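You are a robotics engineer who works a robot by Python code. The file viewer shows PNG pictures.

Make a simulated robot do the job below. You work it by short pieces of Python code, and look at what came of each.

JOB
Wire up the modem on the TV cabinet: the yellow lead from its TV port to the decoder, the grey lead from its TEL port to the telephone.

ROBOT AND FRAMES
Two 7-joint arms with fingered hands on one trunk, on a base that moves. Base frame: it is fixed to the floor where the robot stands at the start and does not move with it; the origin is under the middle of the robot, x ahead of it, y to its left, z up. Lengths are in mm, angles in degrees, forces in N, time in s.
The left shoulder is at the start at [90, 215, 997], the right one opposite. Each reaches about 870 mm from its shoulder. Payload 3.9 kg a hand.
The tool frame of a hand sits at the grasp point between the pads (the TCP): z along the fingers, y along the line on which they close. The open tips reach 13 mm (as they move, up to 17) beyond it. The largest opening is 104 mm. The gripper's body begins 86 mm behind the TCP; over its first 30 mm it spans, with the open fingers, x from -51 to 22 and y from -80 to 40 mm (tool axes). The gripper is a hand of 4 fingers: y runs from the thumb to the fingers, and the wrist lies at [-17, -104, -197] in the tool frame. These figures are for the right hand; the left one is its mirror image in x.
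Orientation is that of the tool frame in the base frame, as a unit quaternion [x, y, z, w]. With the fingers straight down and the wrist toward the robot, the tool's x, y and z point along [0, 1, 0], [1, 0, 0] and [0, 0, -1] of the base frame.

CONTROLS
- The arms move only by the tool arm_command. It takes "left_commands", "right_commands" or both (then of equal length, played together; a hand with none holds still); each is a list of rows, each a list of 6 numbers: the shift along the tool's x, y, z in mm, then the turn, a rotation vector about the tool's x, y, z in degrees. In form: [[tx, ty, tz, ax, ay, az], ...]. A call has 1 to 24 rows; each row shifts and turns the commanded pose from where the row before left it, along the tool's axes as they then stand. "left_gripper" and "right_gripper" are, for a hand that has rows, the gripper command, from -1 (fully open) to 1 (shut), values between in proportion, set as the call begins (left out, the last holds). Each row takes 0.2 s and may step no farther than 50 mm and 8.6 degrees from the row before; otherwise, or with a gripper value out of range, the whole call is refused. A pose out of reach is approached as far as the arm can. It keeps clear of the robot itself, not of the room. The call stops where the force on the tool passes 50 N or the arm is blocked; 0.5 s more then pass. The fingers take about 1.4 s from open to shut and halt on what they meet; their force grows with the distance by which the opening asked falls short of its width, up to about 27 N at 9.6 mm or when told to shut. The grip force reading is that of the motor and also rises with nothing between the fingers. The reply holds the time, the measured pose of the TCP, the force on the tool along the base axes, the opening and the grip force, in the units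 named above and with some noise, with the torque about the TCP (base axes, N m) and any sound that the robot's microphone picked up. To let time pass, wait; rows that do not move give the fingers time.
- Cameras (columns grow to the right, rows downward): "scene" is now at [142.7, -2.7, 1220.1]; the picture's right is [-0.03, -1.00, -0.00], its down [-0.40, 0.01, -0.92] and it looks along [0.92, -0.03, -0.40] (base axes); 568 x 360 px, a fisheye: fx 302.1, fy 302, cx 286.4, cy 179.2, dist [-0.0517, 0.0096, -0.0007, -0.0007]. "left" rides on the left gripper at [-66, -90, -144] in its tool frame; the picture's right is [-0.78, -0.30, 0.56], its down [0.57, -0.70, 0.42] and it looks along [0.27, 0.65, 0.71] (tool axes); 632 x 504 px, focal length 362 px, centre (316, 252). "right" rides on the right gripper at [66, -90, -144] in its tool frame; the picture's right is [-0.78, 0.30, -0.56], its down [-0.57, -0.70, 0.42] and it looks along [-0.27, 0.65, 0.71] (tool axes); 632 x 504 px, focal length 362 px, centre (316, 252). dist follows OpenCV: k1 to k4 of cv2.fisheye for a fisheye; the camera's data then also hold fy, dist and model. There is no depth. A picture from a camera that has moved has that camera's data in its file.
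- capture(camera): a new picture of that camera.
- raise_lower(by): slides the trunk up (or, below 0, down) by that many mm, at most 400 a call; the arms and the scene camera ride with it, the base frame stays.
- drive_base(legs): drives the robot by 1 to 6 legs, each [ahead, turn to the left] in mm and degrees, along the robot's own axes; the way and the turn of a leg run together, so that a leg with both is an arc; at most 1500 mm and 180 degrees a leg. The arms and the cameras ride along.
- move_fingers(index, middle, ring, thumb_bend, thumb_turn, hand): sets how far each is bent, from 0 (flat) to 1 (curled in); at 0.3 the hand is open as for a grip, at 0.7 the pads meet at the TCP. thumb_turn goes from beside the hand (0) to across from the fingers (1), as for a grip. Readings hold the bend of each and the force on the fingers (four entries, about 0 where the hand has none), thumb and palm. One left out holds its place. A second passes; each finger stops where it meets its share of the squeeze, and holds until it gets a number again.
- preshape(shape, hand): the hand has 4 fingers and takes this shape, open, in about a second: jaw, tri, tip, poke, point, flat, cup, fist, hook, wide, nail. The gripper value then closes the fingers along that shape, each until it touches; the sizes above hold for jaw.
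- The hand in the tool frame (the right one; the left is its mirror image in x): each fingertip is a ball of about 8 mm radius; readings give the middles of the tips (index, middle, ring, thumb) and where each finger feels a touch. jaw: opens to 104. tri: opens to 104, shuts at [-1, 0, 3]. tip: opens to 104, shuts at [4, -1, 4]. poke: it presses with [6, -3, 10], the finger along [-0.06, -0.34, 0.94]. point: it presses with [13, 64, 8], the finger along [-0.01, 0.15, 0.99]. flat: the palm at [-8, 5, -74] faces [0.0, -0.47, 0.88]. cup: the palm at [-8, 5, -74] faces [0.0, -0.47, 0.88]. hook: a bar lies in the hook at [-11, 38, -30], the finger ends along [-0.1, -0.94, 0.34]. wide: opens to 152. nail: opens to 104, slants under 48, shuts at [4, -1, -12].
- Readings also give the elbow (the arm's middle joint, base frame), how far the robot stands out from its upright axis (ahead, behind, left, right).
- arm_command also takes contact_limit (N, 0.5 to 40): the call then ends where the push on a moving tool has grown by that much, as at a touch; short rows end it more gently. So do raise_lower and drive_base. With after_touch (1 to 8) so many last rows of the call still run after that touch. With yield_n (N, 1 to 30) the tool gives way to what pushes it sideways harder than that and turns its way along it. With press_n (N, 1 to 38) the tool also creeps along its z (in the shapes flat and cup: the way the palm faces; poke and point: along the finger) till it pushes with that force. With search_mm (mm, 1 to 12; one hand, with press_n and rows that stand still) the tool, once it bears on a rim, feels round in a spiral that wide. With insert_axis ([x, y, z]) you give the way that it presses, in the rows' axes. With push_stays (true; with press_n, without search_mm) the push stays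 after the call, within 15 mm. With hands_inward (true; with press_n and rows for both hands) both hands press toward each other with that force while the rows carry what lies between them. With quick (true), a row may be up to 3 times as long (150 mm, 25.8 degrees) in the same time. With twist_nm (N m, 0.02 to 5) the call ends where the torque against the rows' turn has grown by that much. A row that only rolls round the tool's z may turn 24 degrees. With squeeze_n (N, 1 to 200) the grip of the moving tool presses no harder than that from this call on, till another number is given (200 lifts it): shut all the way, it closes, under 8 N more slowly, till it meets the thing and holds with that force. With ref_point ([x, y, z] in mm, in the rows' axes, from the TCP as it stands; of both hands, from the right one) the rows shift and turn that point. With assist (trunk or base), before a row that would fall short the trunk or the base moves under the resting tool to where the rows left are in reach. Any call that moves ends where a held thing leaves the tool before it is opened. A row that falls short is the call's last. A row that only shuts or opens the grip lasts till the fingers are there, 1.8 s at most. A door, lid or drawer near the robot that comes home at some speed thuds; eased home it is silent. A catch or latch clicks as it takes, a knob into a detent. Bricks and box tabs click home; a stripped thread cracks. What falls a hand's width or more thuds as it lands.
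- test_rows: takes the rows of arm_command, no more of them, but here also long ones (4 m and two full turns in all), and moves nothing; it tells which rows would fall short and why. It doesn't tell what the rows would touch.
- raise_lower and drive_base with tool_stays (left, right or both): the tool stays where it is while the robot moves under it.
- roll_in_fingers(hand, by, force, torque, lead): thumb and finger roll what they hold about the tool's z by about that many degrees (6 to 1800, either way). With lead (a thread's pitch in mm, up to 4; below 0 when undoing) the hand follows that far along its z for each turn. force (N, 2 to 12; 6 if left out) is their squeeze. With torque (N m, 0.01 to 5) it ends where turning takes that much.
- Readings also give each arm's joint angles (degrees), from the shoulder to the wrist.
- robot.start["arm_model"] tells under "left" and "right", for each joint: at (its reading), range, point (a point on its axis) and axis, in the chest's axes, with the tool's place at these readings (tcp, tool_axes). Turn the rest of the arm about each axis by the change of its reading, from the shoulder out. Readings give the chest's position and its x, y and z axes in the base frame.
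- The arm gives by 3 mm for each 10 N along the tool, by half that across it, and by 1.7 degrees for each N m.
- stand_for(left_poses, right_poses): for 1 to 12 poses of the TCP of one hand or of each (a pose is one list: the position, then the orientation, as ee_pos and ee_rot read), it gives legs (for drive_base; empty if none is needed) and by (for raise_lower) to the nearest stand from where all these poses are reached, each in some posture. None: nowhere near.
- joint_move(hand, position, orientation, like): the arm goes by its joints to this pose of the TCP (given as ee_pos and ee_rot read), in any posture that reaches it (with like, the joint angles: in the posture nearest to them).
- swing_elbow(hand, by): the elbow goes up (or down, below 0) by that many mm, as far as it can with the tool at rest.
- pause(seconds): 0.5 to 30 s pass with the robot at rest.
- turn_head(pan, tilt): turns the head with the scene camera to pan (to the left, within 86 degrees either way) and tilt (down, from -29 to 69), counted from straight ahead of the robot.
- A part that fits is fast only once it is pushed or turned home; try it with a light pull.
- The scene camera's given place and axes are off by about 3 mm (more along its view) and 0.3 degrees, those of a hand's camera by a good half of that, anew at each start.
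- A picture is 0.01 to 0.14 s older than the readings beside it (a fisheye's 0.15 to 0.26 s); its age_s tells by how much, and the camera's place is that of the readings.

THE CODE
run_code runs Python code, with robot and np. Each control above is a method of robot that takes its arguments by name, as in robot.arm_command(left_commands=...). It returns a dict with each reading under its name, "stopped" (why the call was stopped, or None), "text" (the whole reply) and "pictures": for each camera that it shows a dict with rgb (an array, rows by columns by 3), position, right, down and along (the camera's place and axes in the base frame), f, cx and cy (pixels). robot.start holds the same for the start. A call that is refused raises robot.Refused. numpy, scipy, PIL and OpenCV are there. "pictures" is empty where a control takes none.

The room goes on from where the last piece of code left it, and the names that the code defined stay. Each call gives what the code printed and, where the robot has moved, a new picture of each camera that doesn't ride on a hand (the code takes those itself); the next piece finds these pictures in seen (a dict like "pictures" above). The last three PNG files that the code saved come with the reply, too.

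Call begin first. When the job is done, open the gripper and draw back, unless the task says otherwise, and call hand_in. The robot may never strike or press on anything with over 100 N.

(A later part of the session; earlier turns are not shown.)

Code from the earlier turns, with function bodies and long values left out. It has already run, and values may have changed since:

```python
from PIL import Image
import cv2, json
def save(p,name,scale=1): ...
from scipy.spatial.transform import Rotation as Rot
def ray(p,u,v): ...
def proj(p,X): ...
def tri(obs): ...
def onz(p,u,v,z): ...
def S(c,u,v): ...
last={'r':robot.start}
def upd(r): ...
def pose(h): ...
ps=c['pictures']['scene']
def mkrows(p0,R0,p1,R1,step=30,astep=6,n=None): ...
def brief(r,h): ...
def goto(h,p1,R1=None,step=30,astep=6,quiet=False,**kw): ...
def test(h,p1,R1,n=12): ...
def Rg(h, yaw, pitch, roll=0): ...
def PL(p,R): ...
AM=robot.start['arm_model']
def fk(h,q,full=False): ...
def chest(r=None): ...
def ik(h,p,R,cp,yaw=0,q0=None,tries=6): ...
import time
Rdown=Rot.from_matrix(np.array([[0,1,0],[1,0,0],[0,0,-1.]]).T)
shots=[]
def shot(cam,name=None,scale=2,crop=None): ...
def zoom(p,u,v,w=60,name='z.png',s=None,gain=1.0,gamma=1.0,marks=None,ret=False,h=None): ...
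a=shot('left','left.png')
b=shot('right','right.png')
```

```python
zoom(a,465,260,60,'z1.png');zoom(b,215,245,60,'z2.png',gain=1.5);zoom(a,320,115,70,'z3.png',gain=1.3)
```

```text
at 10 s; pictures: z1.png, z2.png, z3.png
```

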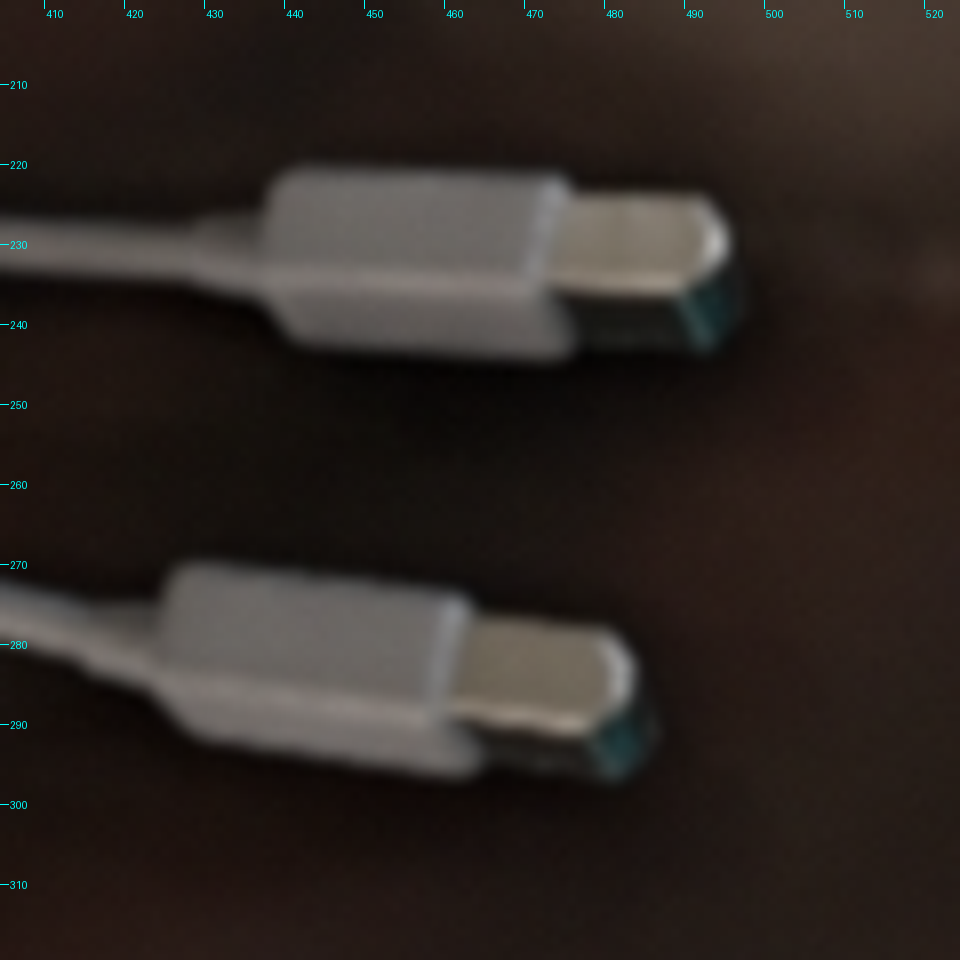

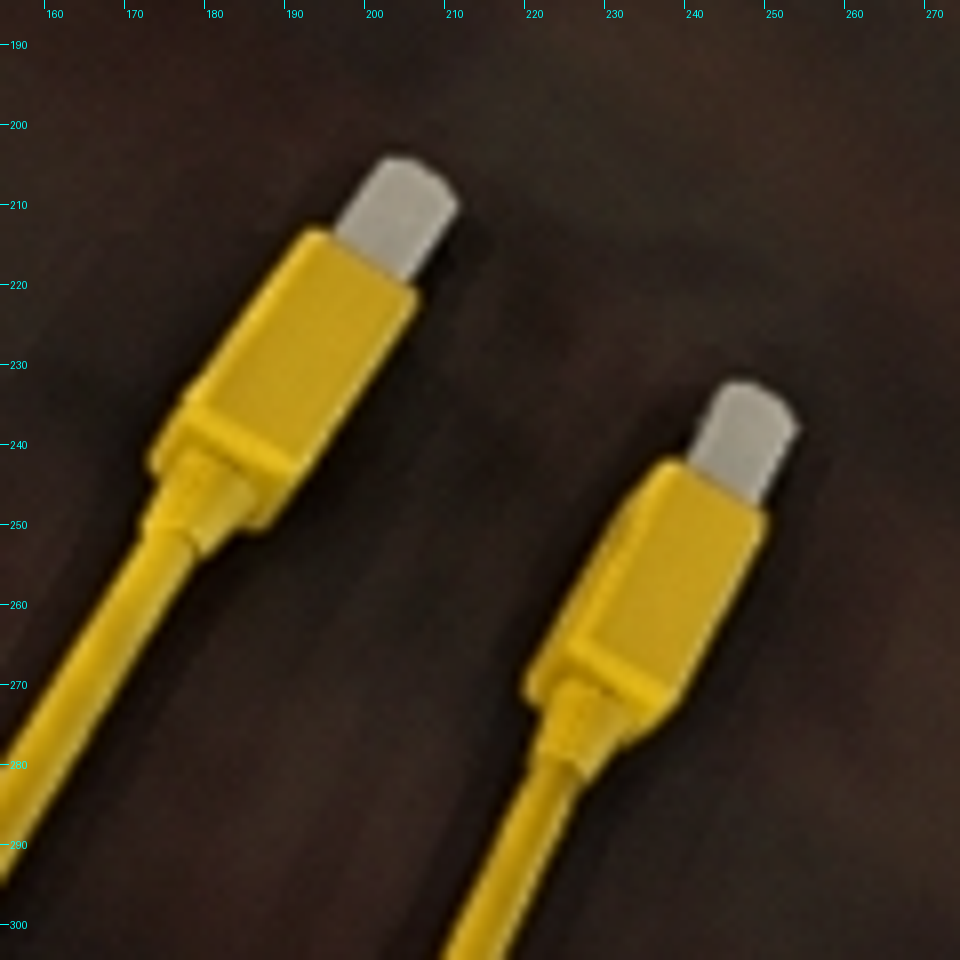

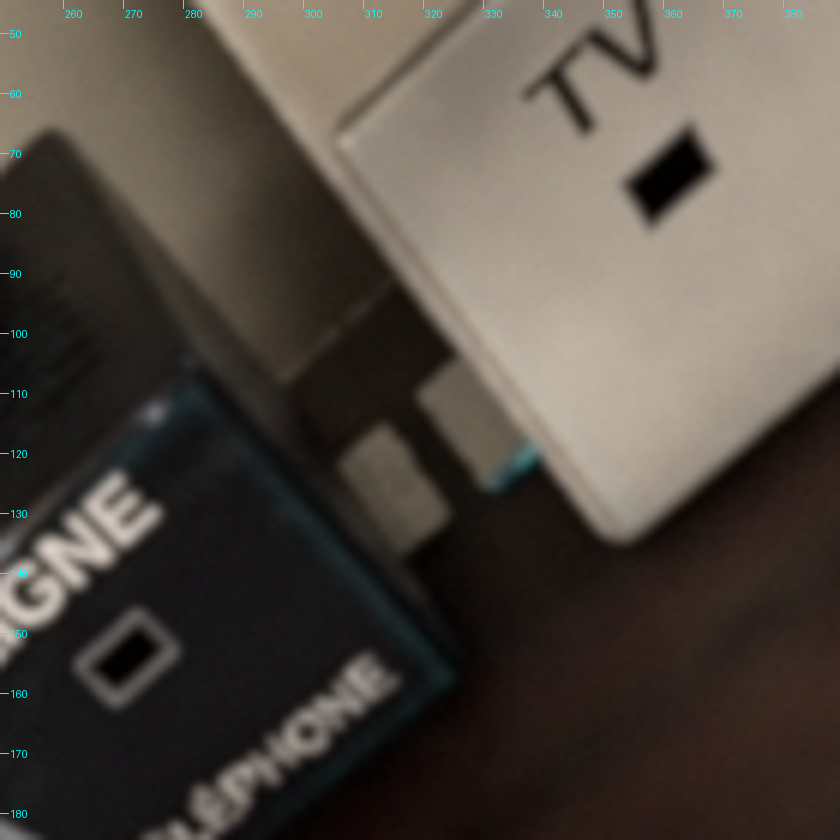

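```python
Z=[0,0,0,0,0,0]
for sh in ['tip','nail']:
    upd(robot.preshape(shape=sh,hand='left'))
    for g in [0,0.3,0.5,0.7,1]:
        r=upd(robot.arm_command(left_commands=[Z]*5,left_gripper=g))
        print(sh,g,r['left_opening'],r['left_fingertips'],r['left_grip_force'])
        if g==0.7: shot('left',sh+'.png',1.5)
upd(robot.preshape(shape='tip',hand='left'))
def dims(p,pts,z):
    X=[onz(p,u,v,z) for u,v in pts];return X
X=dims(a,[(440,220.5),(475.5,221.5),(472,235.5),(437,234.5),(495.5,229.5)],674)
print(X,[np.linalg.norm(X[i]-X[(i+1)%4]) for i in range(4)])
X=dims(b,[(193.5,212.5),(207,220.5),(192,244),(177,235.5),(208,206)],674)
print(X,[np.linalg.norm(X[i]-X[(i+1)%4]) for i in range(4)])
print('TV',tri([(a,361,73.5),S('left',874,484),S('right',226,8)]))
print('LAN',tri([(b,174,47.5),S('left',1212,248),S('right',506,233)]))
print('LIGNE',tri([(a,270.5,154),S('left',744,573)]))
```

```text
tip 0 52.1 [[-9.9, 33.9, 3.6], [11.1, -3.5, -46.2], [29.6, -6.7, -54.5], [-0.4, -35.1, 3.6]] 0.1
tip 0.3 36.2 [[-8.7, 24.8, 4.4], [11.1, -3.5, -46.2], [29.6, -6.7, -54.5], [0.6, -25.9, 2.8]] 0.0
tip 0.5 25.8 [[-8.6, 20.4, 4.2], [11.4, -3.9, -45.6], [30.3, -7.4, -52.7], [0.4, -21.5, 3.5]] 0.0
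tip 0.7 16.0 [[-8.0, 14.2, 3.9], [11.1, -2.7, -45.6], [30.5, -8.1, -53.8], [0.1, -17.0, 2.4]] 0.0
shot 2 left [499.7  15.2 902.2]
tip 1 0.0 [[-5.5, -9.2, -2.0], [11.3, 0.4, -50.9], [30.0, -6.0, -63.1], [4.7, 6.4, -1.5]] 27.1
nail 0 52.2 [[-10.1, 32.5, -8.9], [11.2, -4.1, -46.1], [30.3, -6.6, -53.2], [-1.0, -34.2, -10.2]] 0.0
nail 0.3 36.6 [[-9.8, 25.3, -11.6], [11.2, -4.1, -46.1], [30.3, -6.6, -53.2], [0.2, -26.9, -12.7]] 0.0
nail 0.5 25.9 [[-9.6, 20.8, -11.7], [11.3, -2.4, -45.9], [30.3, -6.6, -53.2], [-0.9, -22.0, -13.3]] 0.0
nail 0.7 14.3 [[-8.3, 14.2, -12.2], [11.3, -2.4, -45.9], [30.3, -6.6, -53.2], [0.0, -15.9, -13.4]] 0.0
shot 3 left [499.7  15.2 902.2]
nail 1 0.0 [[-7.2, 2.1, -12.3], [11.2, -2.5, -53.7], [30.1, -6.3, -61.5], [2.5, -4.5, -14.2]] 27.7
[array([659.1,   1.9, 674. ]), array([641.8, -15.7, 674. ]), array([634.2,  -8.1, 674. ]), array([650.5,   9.5, 674. ]), array([628.4, -21.6, 674. ])] [np.float64(24.64756353099387), np.float64(10.740846684331716), np.float64(23.992132542468056), np.float64(11.412983800968952)]
[array([ 736., -357.,  674.]), array([ 737.1, -368.2,  674. ]), array([ 712.5, -369.9,  674. ]), array([ 711.5, -358.3,  674. ]), array([ 749. , -362.3,  674. ])] [np.float64(11.249455637483004), np.float64(24.616890736463144), np.float64(11.63917646917654), np.float64(24.56882661394483)]
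TV (array([823.1, -23.3, 709.6]), array([1.6, 0.7, 2.3]))
LAN (array([ 827.7, -271.2,  710.9]), array([0.2, 0.8, 0.6]))
LIGNE (array([823.4,  91.7, 705.8]), array([0.3, 0.3]))
at 32 s; pictures: scene, tip.png, nail.png
```

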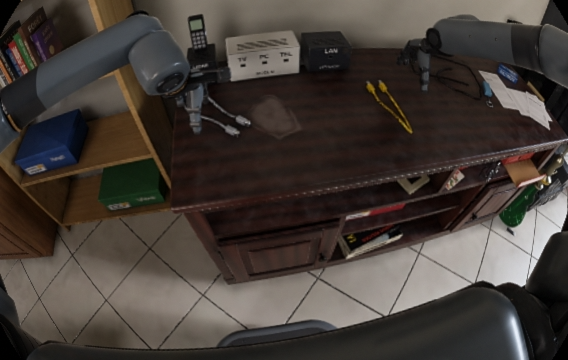

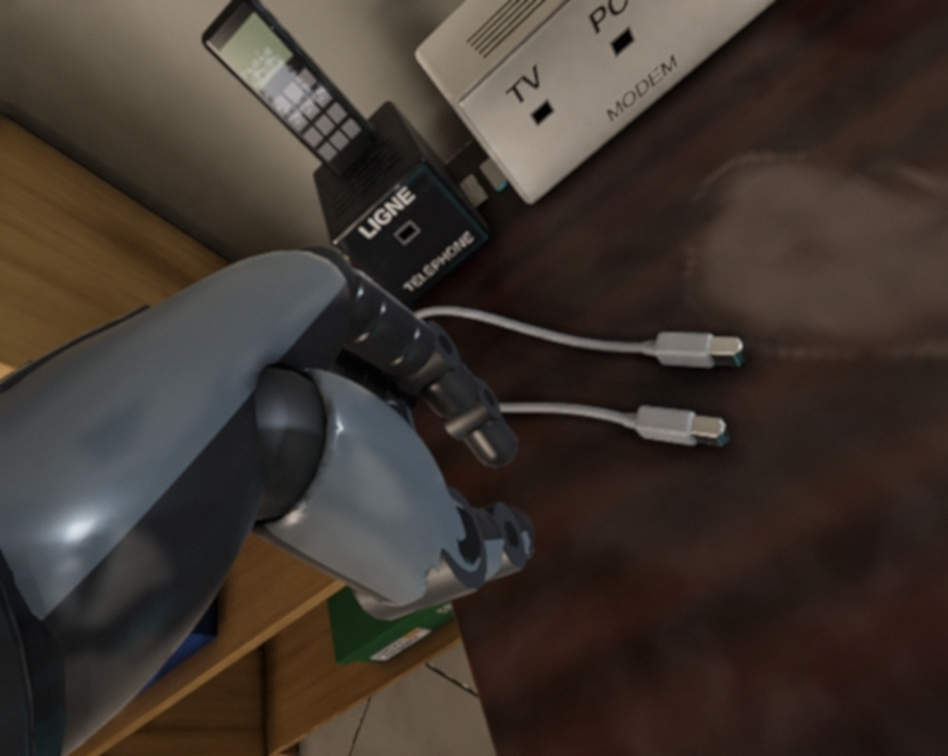

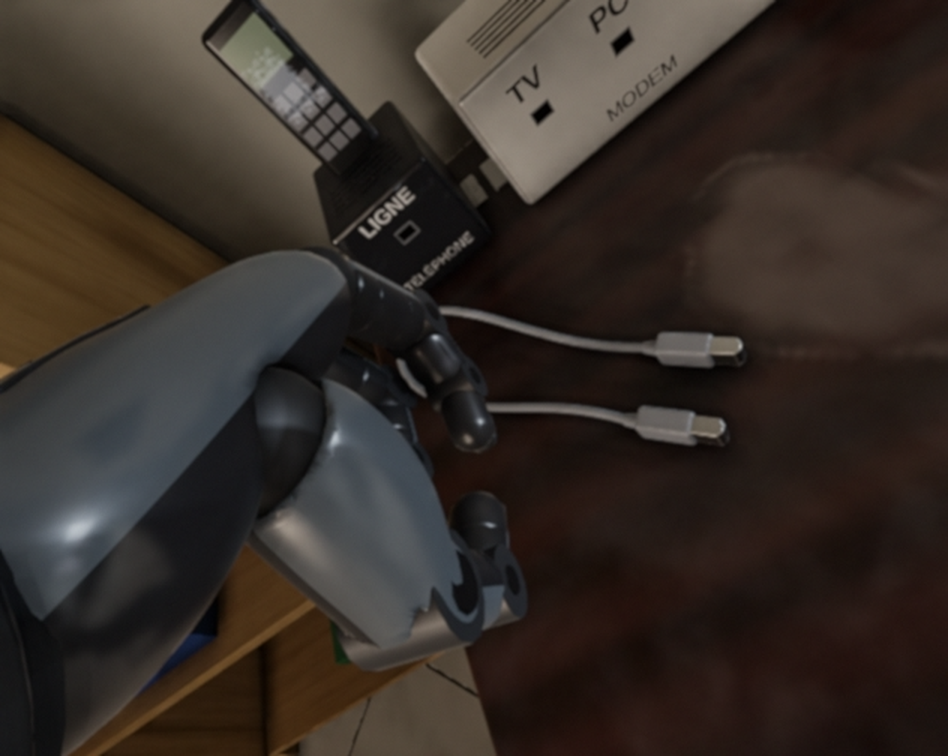

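```python
def rod(a,t):
    K=np.array([[0,-a[2],a[1]],[a[2],0,-a[0]],[-a[1],a[0],0]]);return np.eye(3)+np.sin(t)*K+(1-np.cos(t))*K@K
MD={h:(np.array(AM[h]['axis'])/np.linalg.norm(AM[h]['axis'],axis=1)[:,None],np.array(AM[h]['point']),np.array(AM[h]['at']),np.array(AM[h]['tcp']),np.array(AM[h]['tool_axes']).T,np.array(AM[h]['range'])) for h in AM}
def fkj(h,q):
    A,Pt,at,tcp,ta,_=MD[h];R=np.eye(3);t=np.zeros(3);ax=np.zeros((7,3));pt=np.zeros((7,3))
    for i in range(7):
        ax[i]=R@A[i];pt[i]=R@Pt[i]+t
        Ri=rod(A[i],np.radians(q[i]-at[i]));t=t+R@(Pt[i]-Ri@Pt[i]);R=R@Ri
    P=R@tcp+t;return P,R@ta,np.r_[np.cross(ax,P-pt).T,200*ax.T]*np.pi/180,pt
def ik2(h,p,R,cp,yaw,q0,it=40):
    C=Rot.from_euler('z',yaw,degrees=True)
    pl=C.inv().apply(np.array(p,float)-cp);Rl=(C.inv()*R).as_matrix()
    lo,hi=MD[h][5].T;q=np.array(q0,float)
    for k in range(it):
        P,Q,J,pt=fkj(h,q);e=np.r_[pl-P,200*cv2.Rodrigues(Rl@Q.T)[0].ravel()]
        Jp=J.T@np.linalg.inv(J@J.T+0.02*np.eye(6))
        g=60*(np.exp(-(q-lo)/20)-np.exp(-(hi-q)/20))*(k<it-5)*0.3
        dq=Jp@e+(np.eye(7)-Jp@J)@g
        q=np.clip(q+dq*min(1,20/np.abs(dq).max()),lo,hi)
    P,Q,J,pt=fkj(h,q);e=np.linalg.norm(np.r_[pl-P,200*cv2.Rodrigues(Rl@Q.T)[0].ravel()])
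    return e,q,np.min(np.minimum(q-lo,hi-q)),C.apply(pt)+cp
AL=15.5
def RG(h,yaw,pitch=15,roll=0): return Rg(h,yaw,pitch,roll)*Rot.from_euler('z',AL if h=='right' else -AL,degrees=True)
seedR=[104,39,-104,70,-100,90,-34]
tg=[((725,-363,670),3),((795,-23,710),0),((800,-271,710),0),((795,-142,710),0)]
t0=time.time()
for yaw in [0,25,45]:
  for bx,by in [(130,0),(130,100),(100,-100)]:
    for cz in [850,972]:
      out=[]
      for p,yw in tg:
        e,q,m,pt=ik2('right',p,RG('right',yw),np.array([bx,by,cz]),yaw,seedR)
        out.append(round(m) if e<1 else -round(e))
      print(yaw,bx,by,cz,out,q)
print(time.time()-t0)
```

```text
0 130 0 850 [25, 11, 21, 18] [ 109.5   33.8 -110.2   54.2  -83.4   97.5  -36.1]
0 130 0 972 [34, 17, 28, 24] [  96.1   29.2 -106.2   51.7  -92.1   91.2  -30.4]
0 130 100 850 [30, 17, 24, 20] [ 107.3   48.3 -108.8   62.9  -90.    94.6  -40.6]
0 130 100 972 [40, 23, 32, 27] [  93.8   43.7 -105.2   60.8  -97.3   87.7  -34.4]
0 100 -100 850 [24, -57, 18, 8] [103.1   3.8 -96.8   9.8 -96.7 104.9 -49.8]
0 100 -100 972 [31, -66, 24, -19] [  91.6   -5.3  -85.5    2.  -112.    94.9  -48.4]
25 130 0 850 [26, 13, 14, 13] [ 107.6   78.7 -111.3   85.1  -92.4  101.9  -25.6]
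25 130 0 972 [38, 21, 27, 23] [  90.3   73.6 -106.3   83.4  -97.3   92.1  -18.7]
25 130 100 850 [21, 13, 20, 13] [  99.3   94.2 -102.    89.6 -101.7  101.9  -35.3]
25 130 100 972 [32, 23, 34, 25] [  82.5   88.1  -99.7   88.  -104.    89.5  -27.1]
25 100 -100 850 [17, 10, 15, 14] [ 107.8   58.1 -114.2   66.5  -83.8  101.4  -25.2]
25 100 -100 972 [30, 17, 24, 21] [  92.8   53.9 -108.7   64.5  -90.    93.6  -19.4]
45 130 0 850 [-22, 6, 15, 9] [ 69.6 115.5 -75.5  99.7 -98.6 106.2 -27.5]
45 130 0 972 [15, 19, 25, 24] [  66.8  107.8  -89.7   98.2 -100.7   90.9  -18.5]
45 130 100 850 [-21, 7, 9, 17] [ 52.2 130.  -70.2  99.6 -93.7  92.2 -38.6]
45 130 100 972 [15, 23, 20, 27] [ 53.5 119.8 -85.4  98.6 -99.2  79.9 -28.2]
45 100 -100 850 [10, 9, 12, 7] [ 100.5   95.6 -105.9   86.3  -95.8  107.9  -21.6]
45 100 -100 972 [24, 19, 27, 20] [  82.    89.6 -101.6   84.7  -96.5   94.6  -14.8]
1.6525321006774902
at 32 s; pictures: none, as the robot has not moved
```

```python
goto('left',(450,170,900),Rdown)
goto('right',(600,-440,860),Rdown)
upd(robot.preshape(shape='tip',hand='right'))
cp,_=chest()
e,q,m,pt=ik2('right',(560,-360,850),RG('right',0),cp,0,seedR);print(e,q,m,pt)
r=upd(robot.joint_move(hand='right',position=[560,-360,850],orientation=list(RG('right',0).as_quat()),like=list(q)))
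print(r['text'])
shot('right','right.png')
```

```text
left t 34.1 pos [450.9, 169.1, 900.3] F [-0.2, 0.3, 0.5] T [0.01, 0.06, -0.01] open 100.1 ff [0.1, 0.0, 0.1, 0.0, 0.0, 0.0] stop None
  err [ 0.9 -0.9  0.3] 0.16 q [86.8, 96.2, -61.9, 129.2, -94.5, 74.5, -122.3]
   ["left joints allow a turn about the tool's z of: [30.0, -320.0]"]
right t 35.3 pos [598.6, -440.9, 859.7] F [0.2, 0.1, 0.1] T [0.03, 0.02, -0.01] open 103.7 ff [0.1, 0.1, 0.1, 0.1, 0.1, 0.0] stop None
  err [-1.4 -0.9 -0.3] 0.11 q [-37.9, 127.9, 29.1, 98.0, 108.6, -37.4, 21.6]
   ["right joints allow a turn about the tool's z of: [90.0, -50.0]"]
1.7053025658242404e-13 [ 108.5   80.6 -105.5   94.1  -99.2   96.9  -40.7] 18.12673436925685 [[  69.3 -153.3  972.8]
 [  88.8 -214.9  998.6]
 [ 125.7 -285.3 1033.3]
 [ 238.7 -437.2 1110.9]
 [ 347.9 -408.5 1107.6]
 [ 520.4 -254.8 1042.9]
 [ 523.2 -286.8  998.1]]
clock: 41.3
left_ee_pos: [450.4, 170.4, 901.4]
left_ee_rot: [0.707, 0.707, 0.0, 0.0]
left_force: [0.3, 0.5, 0.3]
left_torque: [-0.03, -0.01, 0.02]
left_opening: 100.1
left_grip_force: 0.0
left_shape: tip
left_bend: [0.3, 0.93, 0.95, 0.2, 0.98]
left_finger forces: [0.0, 0.1, 0.0, 0.0, 0.0, 0.1]
left_fingertips: [[-11.4, 57.3, 3.0], [11.4, -3.2, -45.9], [29.5, -7.5, -54.3], [-0.2, -59.8, 0.7]]
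left_joint angles: [88.8, 96.3, -64.1, 129.0, -94.3, 74.2, -122.3]
left_elbow: [173.0, 477.9, 1086.2]
right_ee_pos: [560.0, -360.4, 850.1]
right_ee_rot: [0.982, -0.135, 0.13, -0.018]
right_force: [-0.9, 0.3, -0.3]
right_torque: [0.02, 0.0, 0.01]
right_opening: 103.8
right_grip_force: 0.0
right_shape: tip
right_bend: [0.3, 0.93, 0.95, 0.3, 0.98]
right_finger forces: [0.0, 0.0, 0.1, 0.1, 0.0, 0.1]
right_fingertips: [[11.6, 59.3, 2.0], [-10.8, -2.8, -46.0], [-29.8, -7.3, -53.2], [0.3, -60.2, 1.1]]
right_joint angles: [105.5, 81.0, -101.4, 94.2, -100.6, 98.5, -40.9]
right_elbow: [238.2, -440.9, 1104.1]
trunk travel left (down, up): [-425.0, 515.0]
robot x, y, heading: [-3.7, -1.0, 0.2]
stands out: [629.0, 235.0, 554.0, 518.0]
chest position: [-0.5, 0.3, 972.0]
chest axes: [[1.0, 0.0, -0.0003], [0.0, 1.0, -0.0001], [0.0003, 0.0001, 1.0]]
head pan, tilt: [-10.1, 55.1]
shot 4 right [ 607.4 -291.1 1011.9]
at 41 s; pictures: scene, right.png
```

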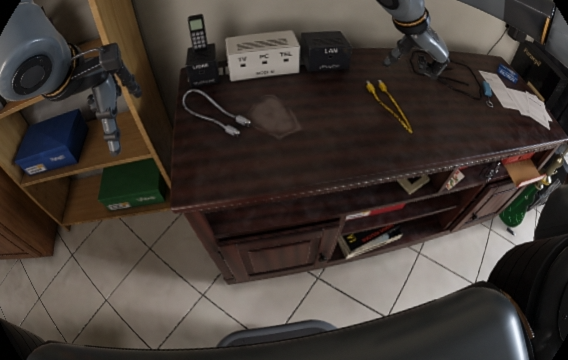

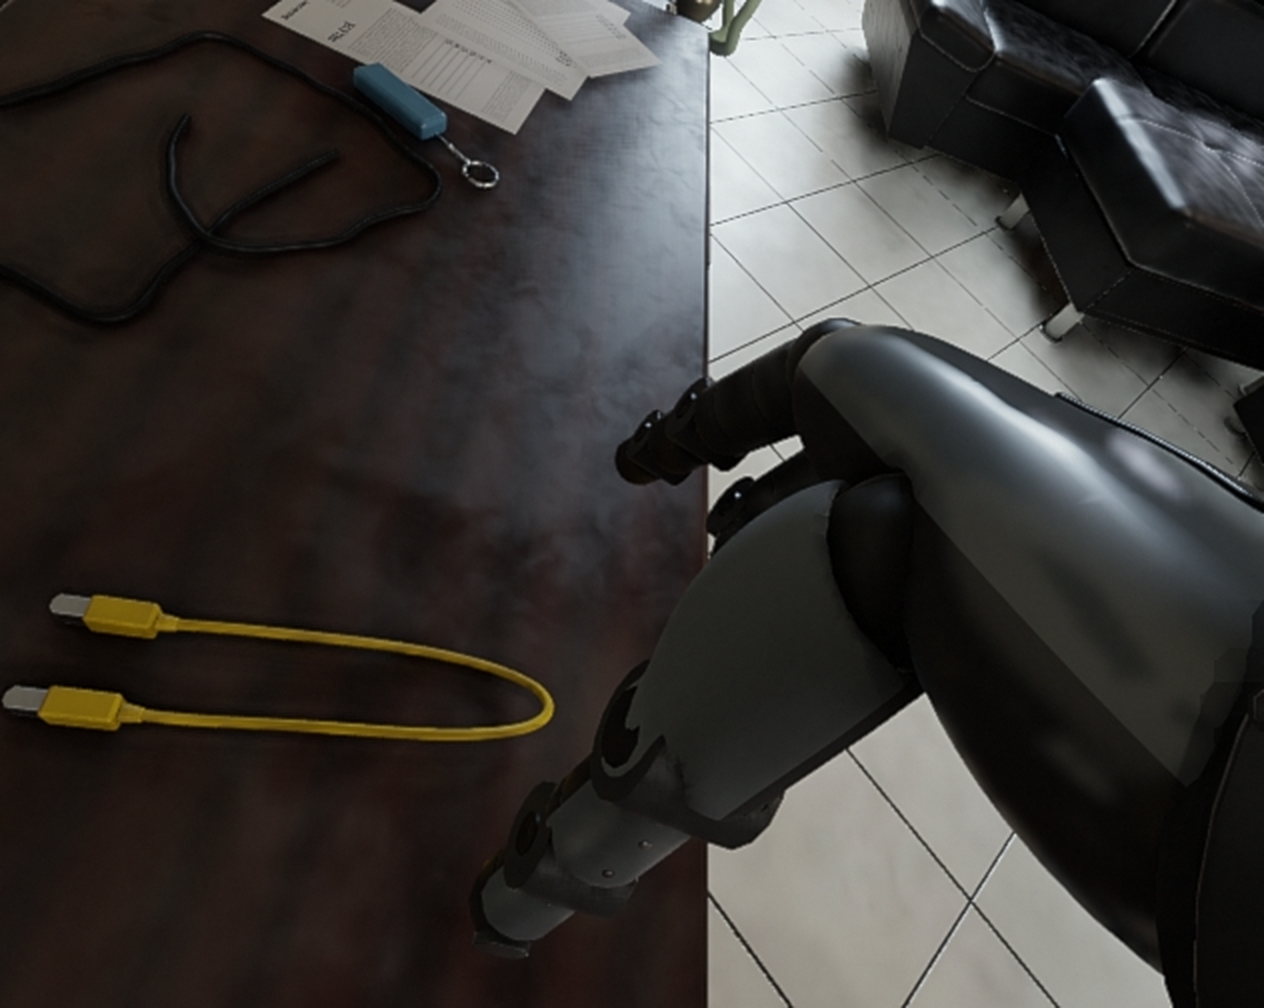

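```python
l=shot('left','left.png');s=shot('scene','scene.png',2)
```

```text
shot 5 left [ 361.1  103.3 1041.9]
shot 6 scene [ 121.2  -12.6 1173.2]
at 41 s; pictures: left.png, scene.png
```

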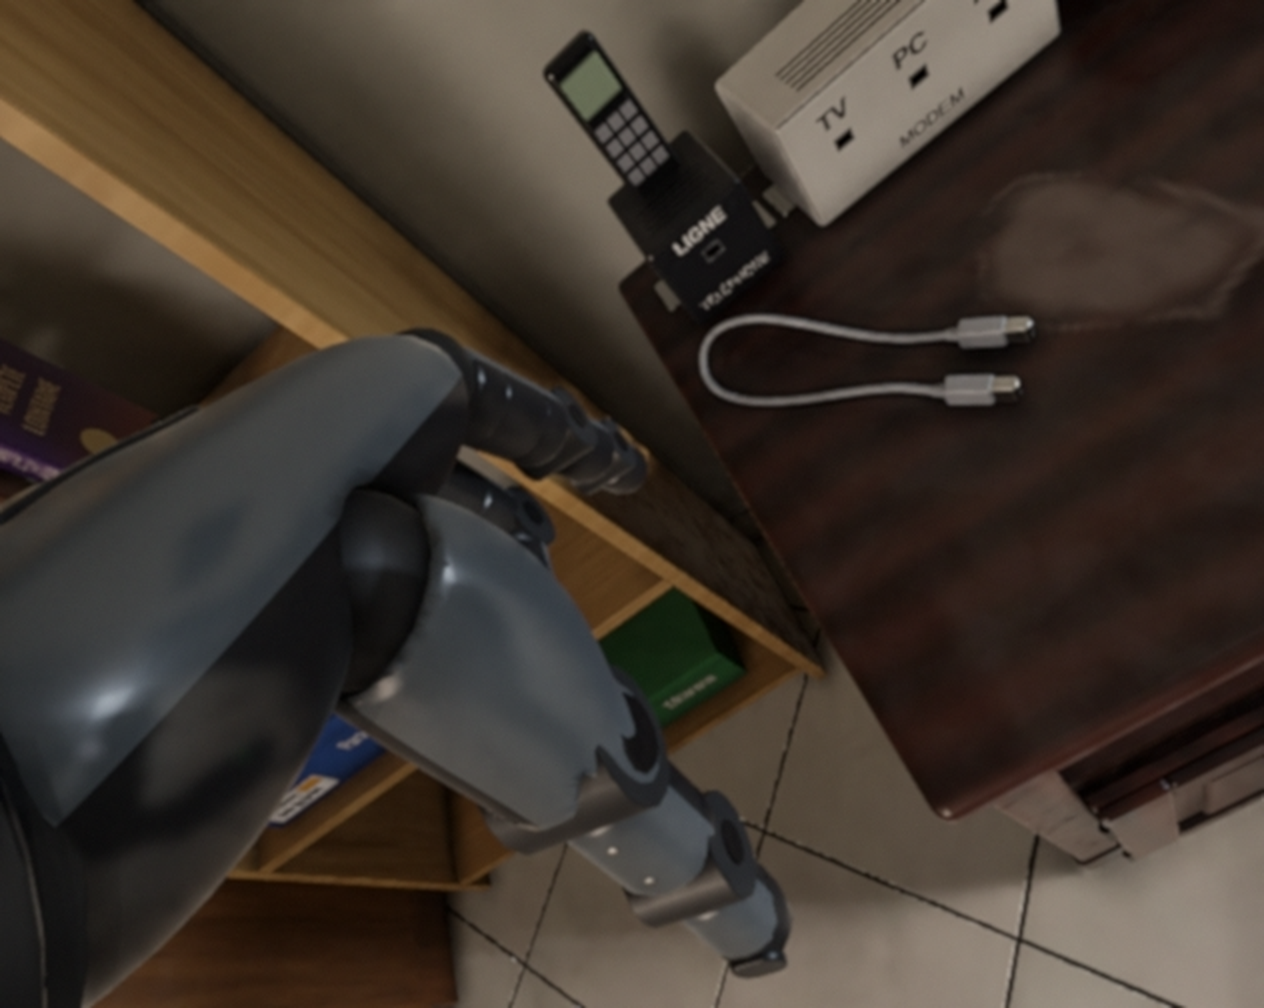

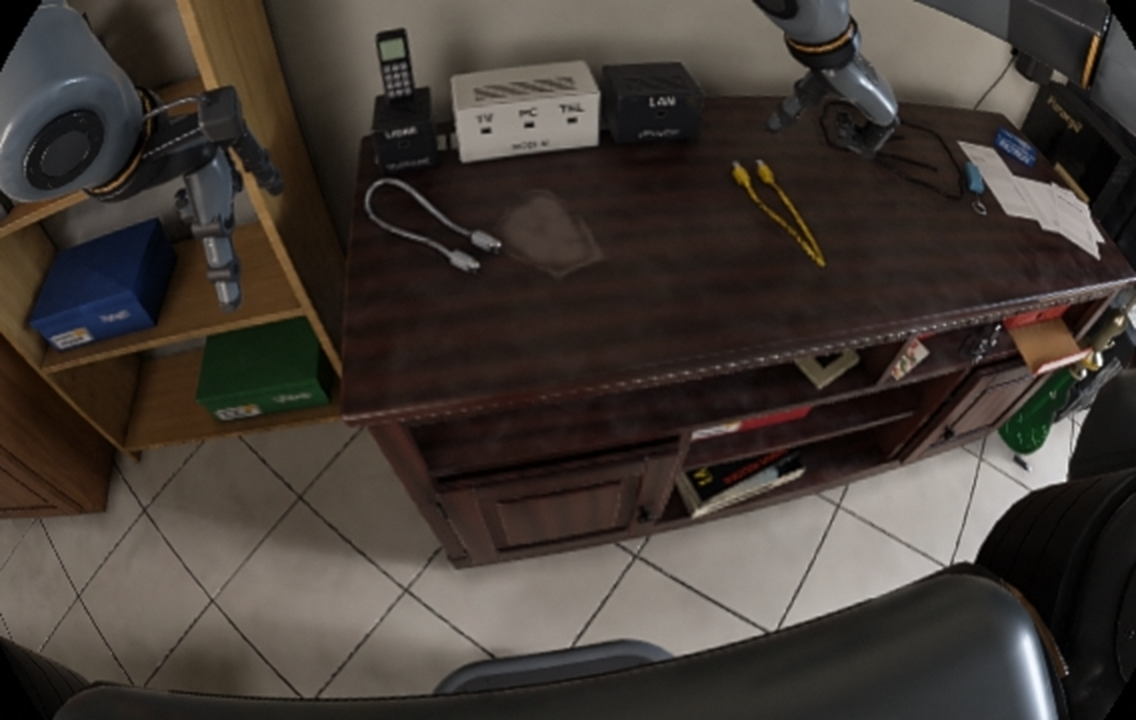

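```python
print('shelf foot',onz(l,411,338,0),'cab foot',onz(l,541,431,0),'cab corner',onz(l,473,409,660))
sf=onz(l,411,338,0)
assert sf[0]>700
r=upd(robot.drive_base(legs=[[115,0],[0,12]]))
print(r['text'])
upd(robot.turn_head(pan=-25,tilt=42))
```

```text
shelf foot [798.3 319.5   0. ] cab foot [456.7 159.3   0. ] cab corner [433.1 163.3 660. ]
clock: 43.6
left_ee_pos: [520.5, 259.6, 900.8]
left_ee_rot: [0.629, 0.777, 0.0, 0.0]
left_force: [0.1, 0.5, -0.3]
left_torque: [-0.02, 0.01, -0.02]
left_opening: 100.1
left_grip_force: 0.1
left_shape: tip
left_bend: [0.3, 0.93, 0.95, 0.2, 0.98]
left_finger forces: [0.1, 0.0, 0.0, 0.0, 0.0, 0.1]
left_fingertips: [[-11.4, 57.3, 3.0], [11.4, -3.2, -45.9], [29.5, -7.5, -54.3], [-0.2, -59.8, 0.7]]
left_joint angles: [88.7, 96.4, -64.1, 129.1, -94.3, 74.1, -122.3]
left_elbow: [180.5, 506.3, 1083.8]
right_ee_pos: [735.6, -235.2, 850.5]
right_ee_rot: [0.991, -0.033, 0.127, -0.03]
right_force: [0.5, -1.3, 0.0]
right_torque: [0.01, 0.02, 0.01]
right_opening: 103.8
right_grip_force: 0.1
right_shape: tip
right_bend: [0.3, 0.93, 0.95, 0.3, 0.98]
right_finger forces: [0.1, 0.0, 0.0, 0.0, 0.1, 0.0]
right_fingertips: [[11.6, 59.3, 2.0], [-10.8, -2.8, -46.0], [-29.8, -7.3, -53.2], [0.3, -60.2, 1.1]]
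right_joint angles: [105.4, 81.1, -101.3, 94.3, -100.6, 98.5, -40.9]
right_elbow: [438.8, -381.9, 1104.9]
trunk travel left (down, up): [-424.0, 516.0]
robot x, y, heading: [115.9, 2.6, 11.6]
stands out: [628.0, 236.0, 554.0, 518.0]
chest position: [113.6, -0.0, 971.0]
chest axes: [[0.9784, 0.2069, 0.0], [-0.2069, 0.9784, -0.0004], [-0.0001, 0.0003, 1.0]]
head pan, tilt: [-10.1, 55.1]
at 45 s; pictures: scene
```

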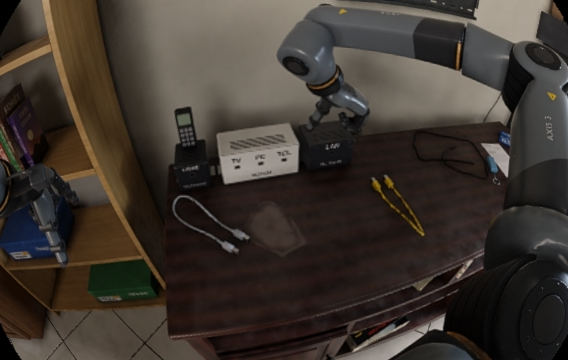

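```python
def yawof():
    cp,C=chest();return np.degrees(np.arctan2(C[1,0],C[0,0]))
def chk(h,p,R):
    e,q,m,pt=ik2(h,p,R,chest()[0],yawof(),last['r'][h+'_joint angles']);return round(e,1),q,round(m)
views=[((700,-230,790),RG('right',10,20)),((680,-240,760),RG('right',50,20)),((650,-240,750),RG('right',95,10,-20)),((660,-110,750),RG('right',90,10,-20)),((690,-80,750),RG('right',45,20)),((710,-60,760),RG('right',5,30))]
for p,R in views: print(chk('right',p,R))
V=[]
for p,R in views[:3]:
    t=test('right',p,R)
    if 'every row is in reach' not in t: print(t);break
    goto('right',p,R);upd(robot.pause(seconds=0.5));V.append(shot('right','v%d.png'%len(V),1.5))
```

```text
(np.float64(0.0), array([ 100.3,   84.2, -102.3,  106.8, -105.2,   93.5,  -25.9]), 22)
(np.float64(0.0), array([  76.6,  104.1,  -82.7,  122. , -116.9,   68.3,  -61.3]), 22)
(np.float64(0.0), array([  69.3,  120.7,  -86.4,  136.9, -146.9,   34.5,  -80. ]), 7)
(np.float64(0.0), array([  80.7,   91. ,  -87.6,  136.5, -147.5,   67.6,  -65.7]), 7)
(np.float64(0.0), array([  98.9,   69.8, -100.4,  111.7, -112.8,   80.9,  -35.5]), 32)
(np.float64(0.0), array([ 107.7,   50. , -110.9,   93.8,  -96.1,   90.2,    2.7]), 25)
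right t 45.7 pos [700.8, -230.5, 789.1] F [0.2, 0.9, -0.9] T [-0.01, -0.01, -0.02] open 103.8 ff [0.0, 0.0, 0.0, 0.0, 0.0, 0.0] stop None
  err [ 0.8 -0.5 -0.9] 0.27 q [100.5, 84.0, -102.7, 106.6, -105.3, 93.4, -25.8]
   ["right joints allow a turn about the tool's z of: [220.0, -110.0]"]
shot 7 right [ 720.8 -156.5  955.5]
right t 48.1 pos [679.9, -241.6, 760.5] F [-0.1, -0.1, -1.0] T [0.02, 0.0, 0.06] open 103.8 ff [0.0, 0.0, 0.0, 0.0, 0.0, 0.0] stop None
  err [-0.1 -1.6  0.5] 0.28 q [96.2, 104.1, -104.0, 122.1, -117.5, 66.3, -60.3]
   ["right joints allow a turn about the tool's z of: [360.0, -60.0]"]
shot 8 right [ 646.3 -171.9  924.9]
right t 50.7 pos [649.9, -239.3, 749.0] F [0.2, -1.1, 1.6] T [0.01, 0.0, -0.01] open 103.8 ff [0.0, 0.0, 0.0, 0.0, 0.0, 0.0] stop None
  err [-0.1  0.7 -1. ] 0.27 q [89.2, 122.0, -106.3, 136.3, -145.5, 34.9, -86.2]
   ["right joints allow a turn about the tool's z of: [310.0, -20.0]"]
shot 9 right [ 525.7 -188.2  874.3]
at 51 s; pictures: scene, v0.png, v1.png, v2.png
```

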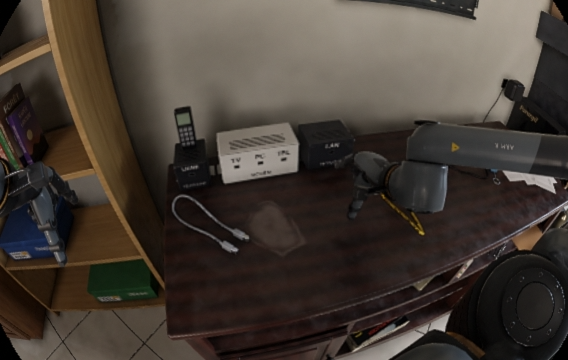

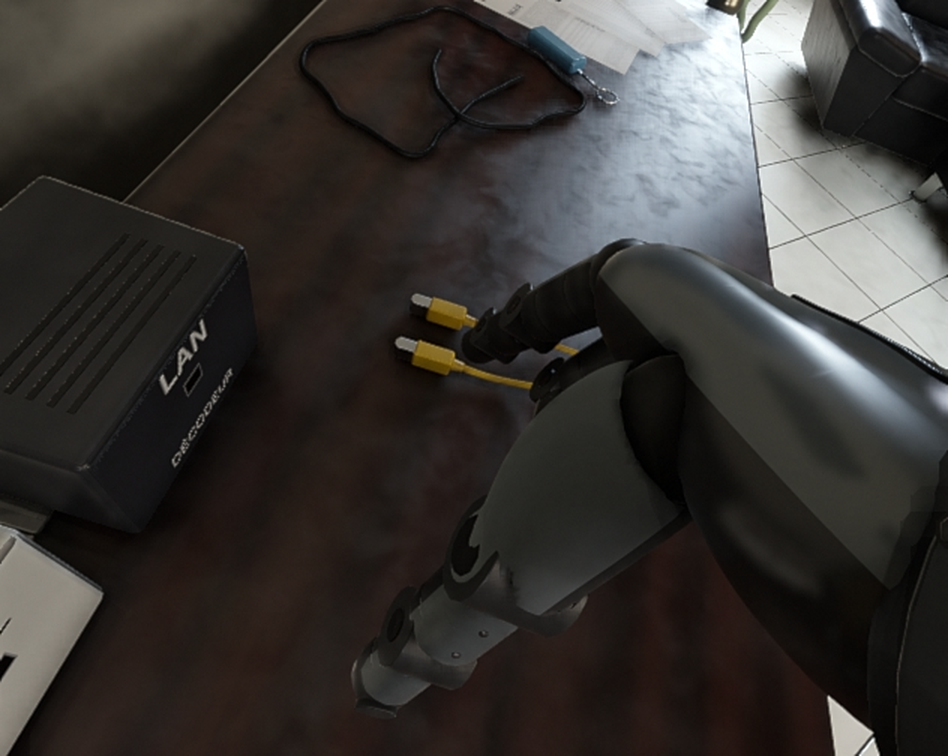

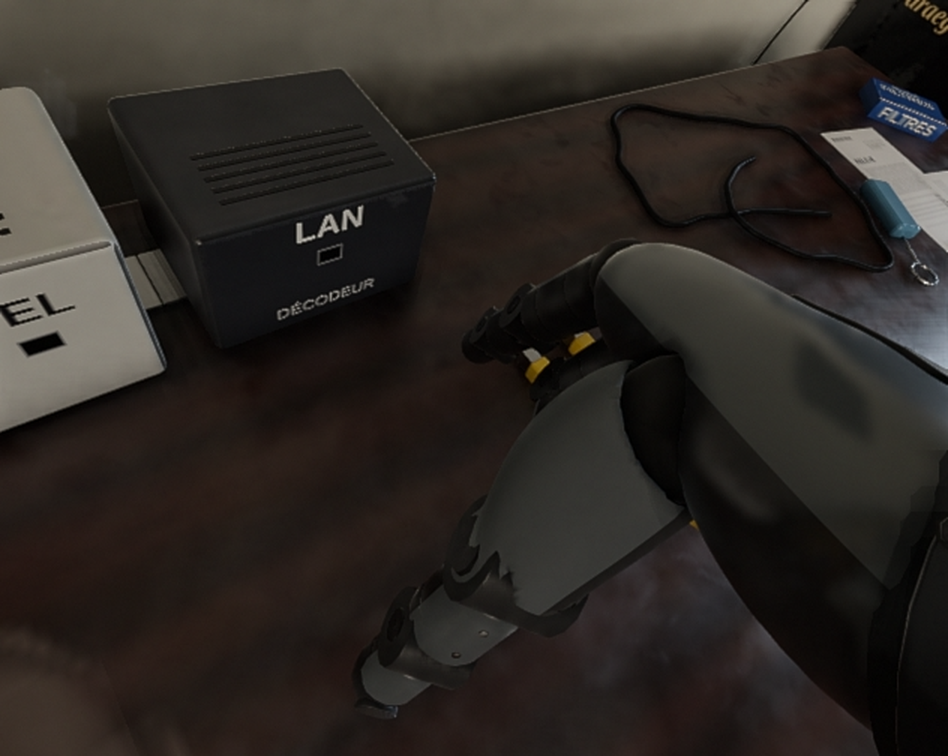

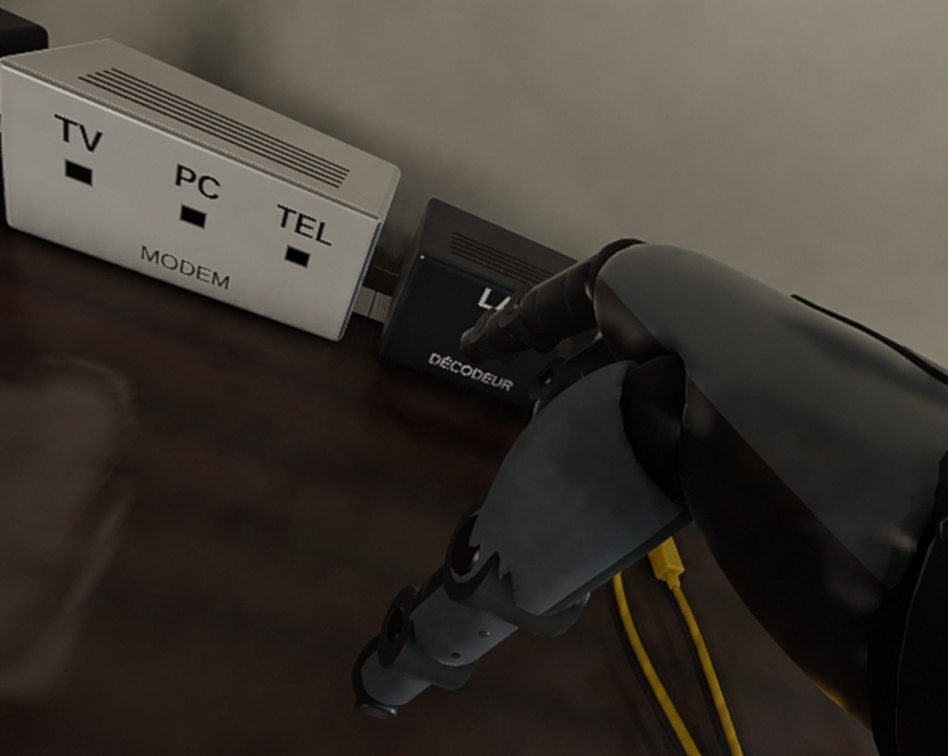

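```python
views2=[((690,-70,750),RG('right',85,10,-15)),((710,-70,750),RG('right',45,20)),((730,-20,760),RG('right',10,25))]
for p,R in views2:
    t=test('right',p,R)
    if 'every row is in reach' not in t: print(t);break
    goto('right',p,R);upd(robot.pause(seconds=0.5));V.append(shot('right','v%d.png'%len(V),1.5))
```

```text
right t 52.9 pos [690.8, -68.7, 751.3] F [0.5, 0.0, -0.1] T [0.02, 0.0, -0.01] open 103.8 ff [0.0, 0.1, 0.0, 0.0, 0.0, 0.0] stop None
  err [0.8 1.3 1.3] 0.33 q [98.6, 76.3, -102.0, 123.9, -135.5, 69.5, -61.0]
   ["right joints allow a turn about the tool's z of: [280.0, -70.0]"]
shot 10 right [586.3   1.3 883.7]
right t 55.5 pos [709.4, -70.9, 750.0] F [-0.4, 0.8, -0.9] T [0.0, -0.03, 0.0] open 103.8 ff [0.1, 0.0, 0.0, 0.1, 0.0, 0.1] stop None
  err [-0.6 -0.9  0. ] 0.26 q [93.8, 67.9, -94.1, 107.1, -114.0, 82.8, -38.9]
   ["right joints allow a turn about the tool's z of: [250.0, -180.0]"]
shot 11 right [683.2   1.3 914.6]
right t 57.6 pos [729.5, -19.0, 759.0] F [-0.6, -0.6, 0.1] T [-0.01, -0.01, 0.01] open 103.8 ff [0.0, 0.0, 0.0, 0.0, 0.0, 0.1] stop None
  err [-0.5  1.  -1. ] 0.38 q [93.9, 45.7, -91.2, 83.7, -105.9, 100.8, -9.7]
   ["right joints allow a turn about the tool's z of: [190.0, -200.0]"]
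shot 12 right [734.4  50.9 926. ]
at 58 s; pictures: scene, v3.png, v4.png, v5.png
```

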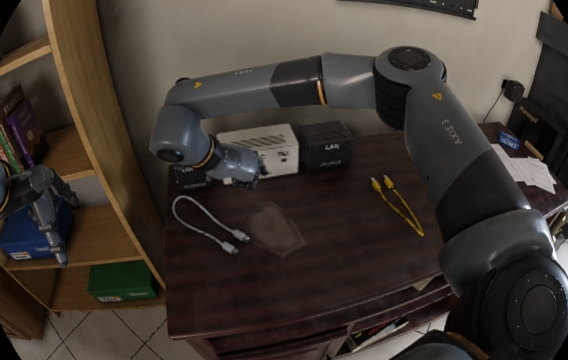

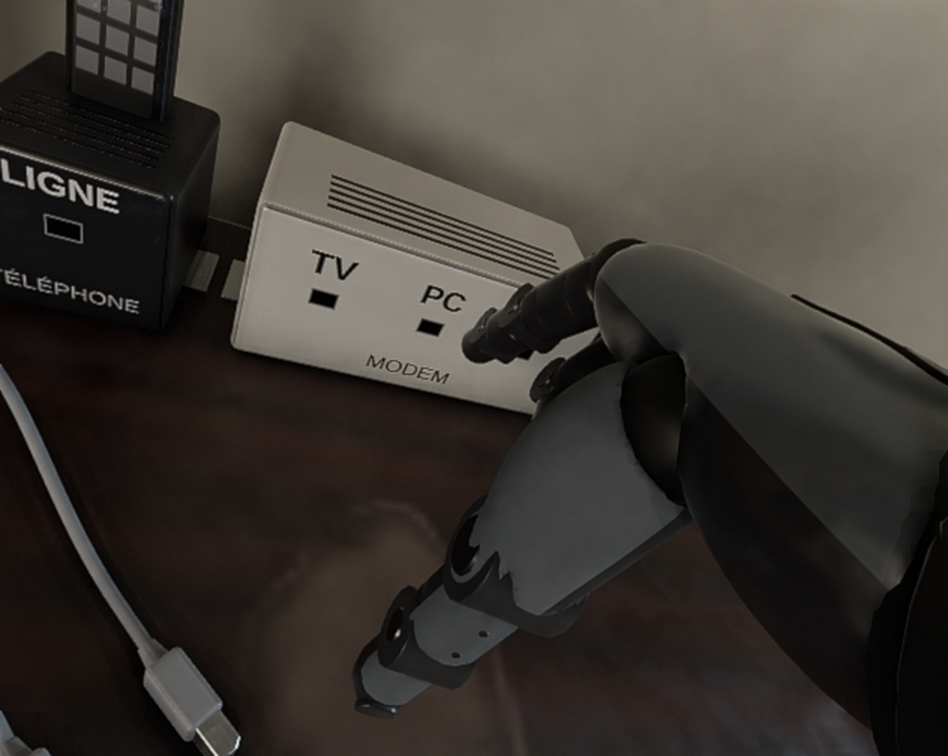

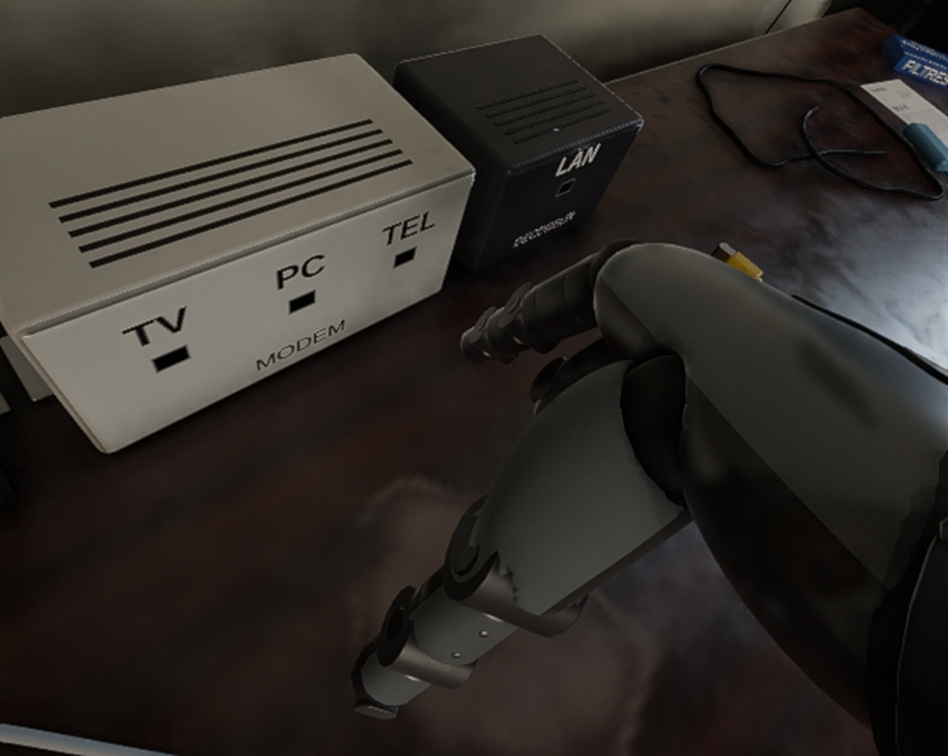

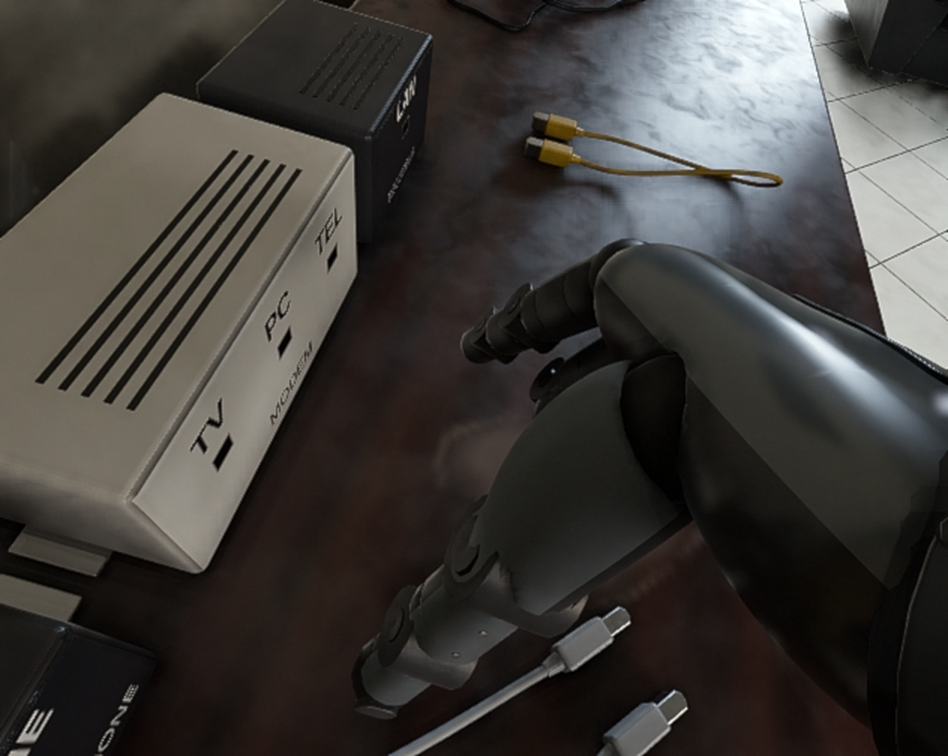

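```python
from scipy import ndimage as ndi
def darkc(p,u,v,w=16,frac=0.5):
    g=p['rgb'].astype(float).mean(2);u=int(round(u));v=int(round(v))
    s=8;x0=max(u-w,0);y0=max(v-w,0)
    c=cv2.resize(g[y0:v+w+1,x0:u+w+1],None,fx=s,fy=s,interpolation=cv2.INTER_CUBIC)
    cu,cv_=(u-x0)*s+s//2,(v-y0)*s+s//2
    lo=c[cv_-12:cv_+12,cu-12:cu+12].min();hi=np.percentile(c,70)
    lab,n=ndi.label(c<lo+frac*(hi-lo))
    sub=c[cv_-12:cv_+12,cu-12:cu+12];iy,ix=np.unravel_index(sub.argmin(),sub.shape)
    m=lab==lab[cv_-12+iy,cu-12+ix];yy,xx=np.nonzero(m)
    return np.array([(xx.mean()+.5)/s-.5+x0,(yy.mean()+.5)/s-.5+y0]),m.sum()/s/s
g15={ (8,'TEL'):(43,344),(9,'TV'):(79,172),(9,'PC'):(193,216),(9,'TEL'):(297,256),(10,'TV'):(323,298),(10,'PC'):(430,327),
(11,'TV'):(172,358),(11,'PC'):(302,301),(11,'TEL'):(404,257),(12,'TV'):(223,453),(12,'PC'):(285,342),(12,'TEL'):(332,257)}
OBS={}
for (i,k),(u,v) in g15.items():
    c_,ar=darkc(shots[i],u/1.5,v/1.5,w=20);OBS[i,k]=c_;print(i,k,c_,round(ar))
ims=[zoom(shots[i],u/1.5,v/1.5,20,s=10,gain=2.2,ret=True) for i,(u,v) in [(7,(194,380)),(8,(330,254)),(11,(565,187)),(10,(63,228)),(8,(43,344)),(11,(172,358))]]
def sheet(ims,name,cols=3):
    w,h=ims[0].size;rows=(len(ims)+cols-1)//cols
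    S_=Image.new('RGB',(w*cols,h*rows))
    for i,im in enumerate(ims): S_.paste(im,((i%cols)*w,(i//cols)*h))
    S_.save(name)
sheet(ims,'z1.png')
for k in ['TV','PC','TEL']:
    print(k,tri([(shots[i],*c_) for (i,kk),c_ in OBS.items() if kk==k]))
```

```text
8 TEL [ 27.6 229. ] 256
9 TV [ 51.9 114.6] 182
9 PC [128.2 143.9] 157
9 TEL [197.7 170.6] 136
10 TV [215.1 198.8] 159
10 PC [286.2 217.9] 125
11 TV [113.7 238.8] 201
11 PC [201.  200.8] 135
11 TEL [269.4 171.1] 96
12 TV [148.2 301.5] 115
12 PC [189.4 228. ] 72
12 TEL [221.  171.5] 48
TV (array([824. , -21.3, 710.7]), array([1. , 2.4, 1.4, 2.1]))
PC (array([825.4, -80.4, 710.4]), array([0.8, 2.2, 1.4, 1.9]))
TEL (array([ 827.6, -141.3,  709.8]), array([2.2, 2.3, 1. , 0.9]))
at 58 s; pictures: z1.png
```

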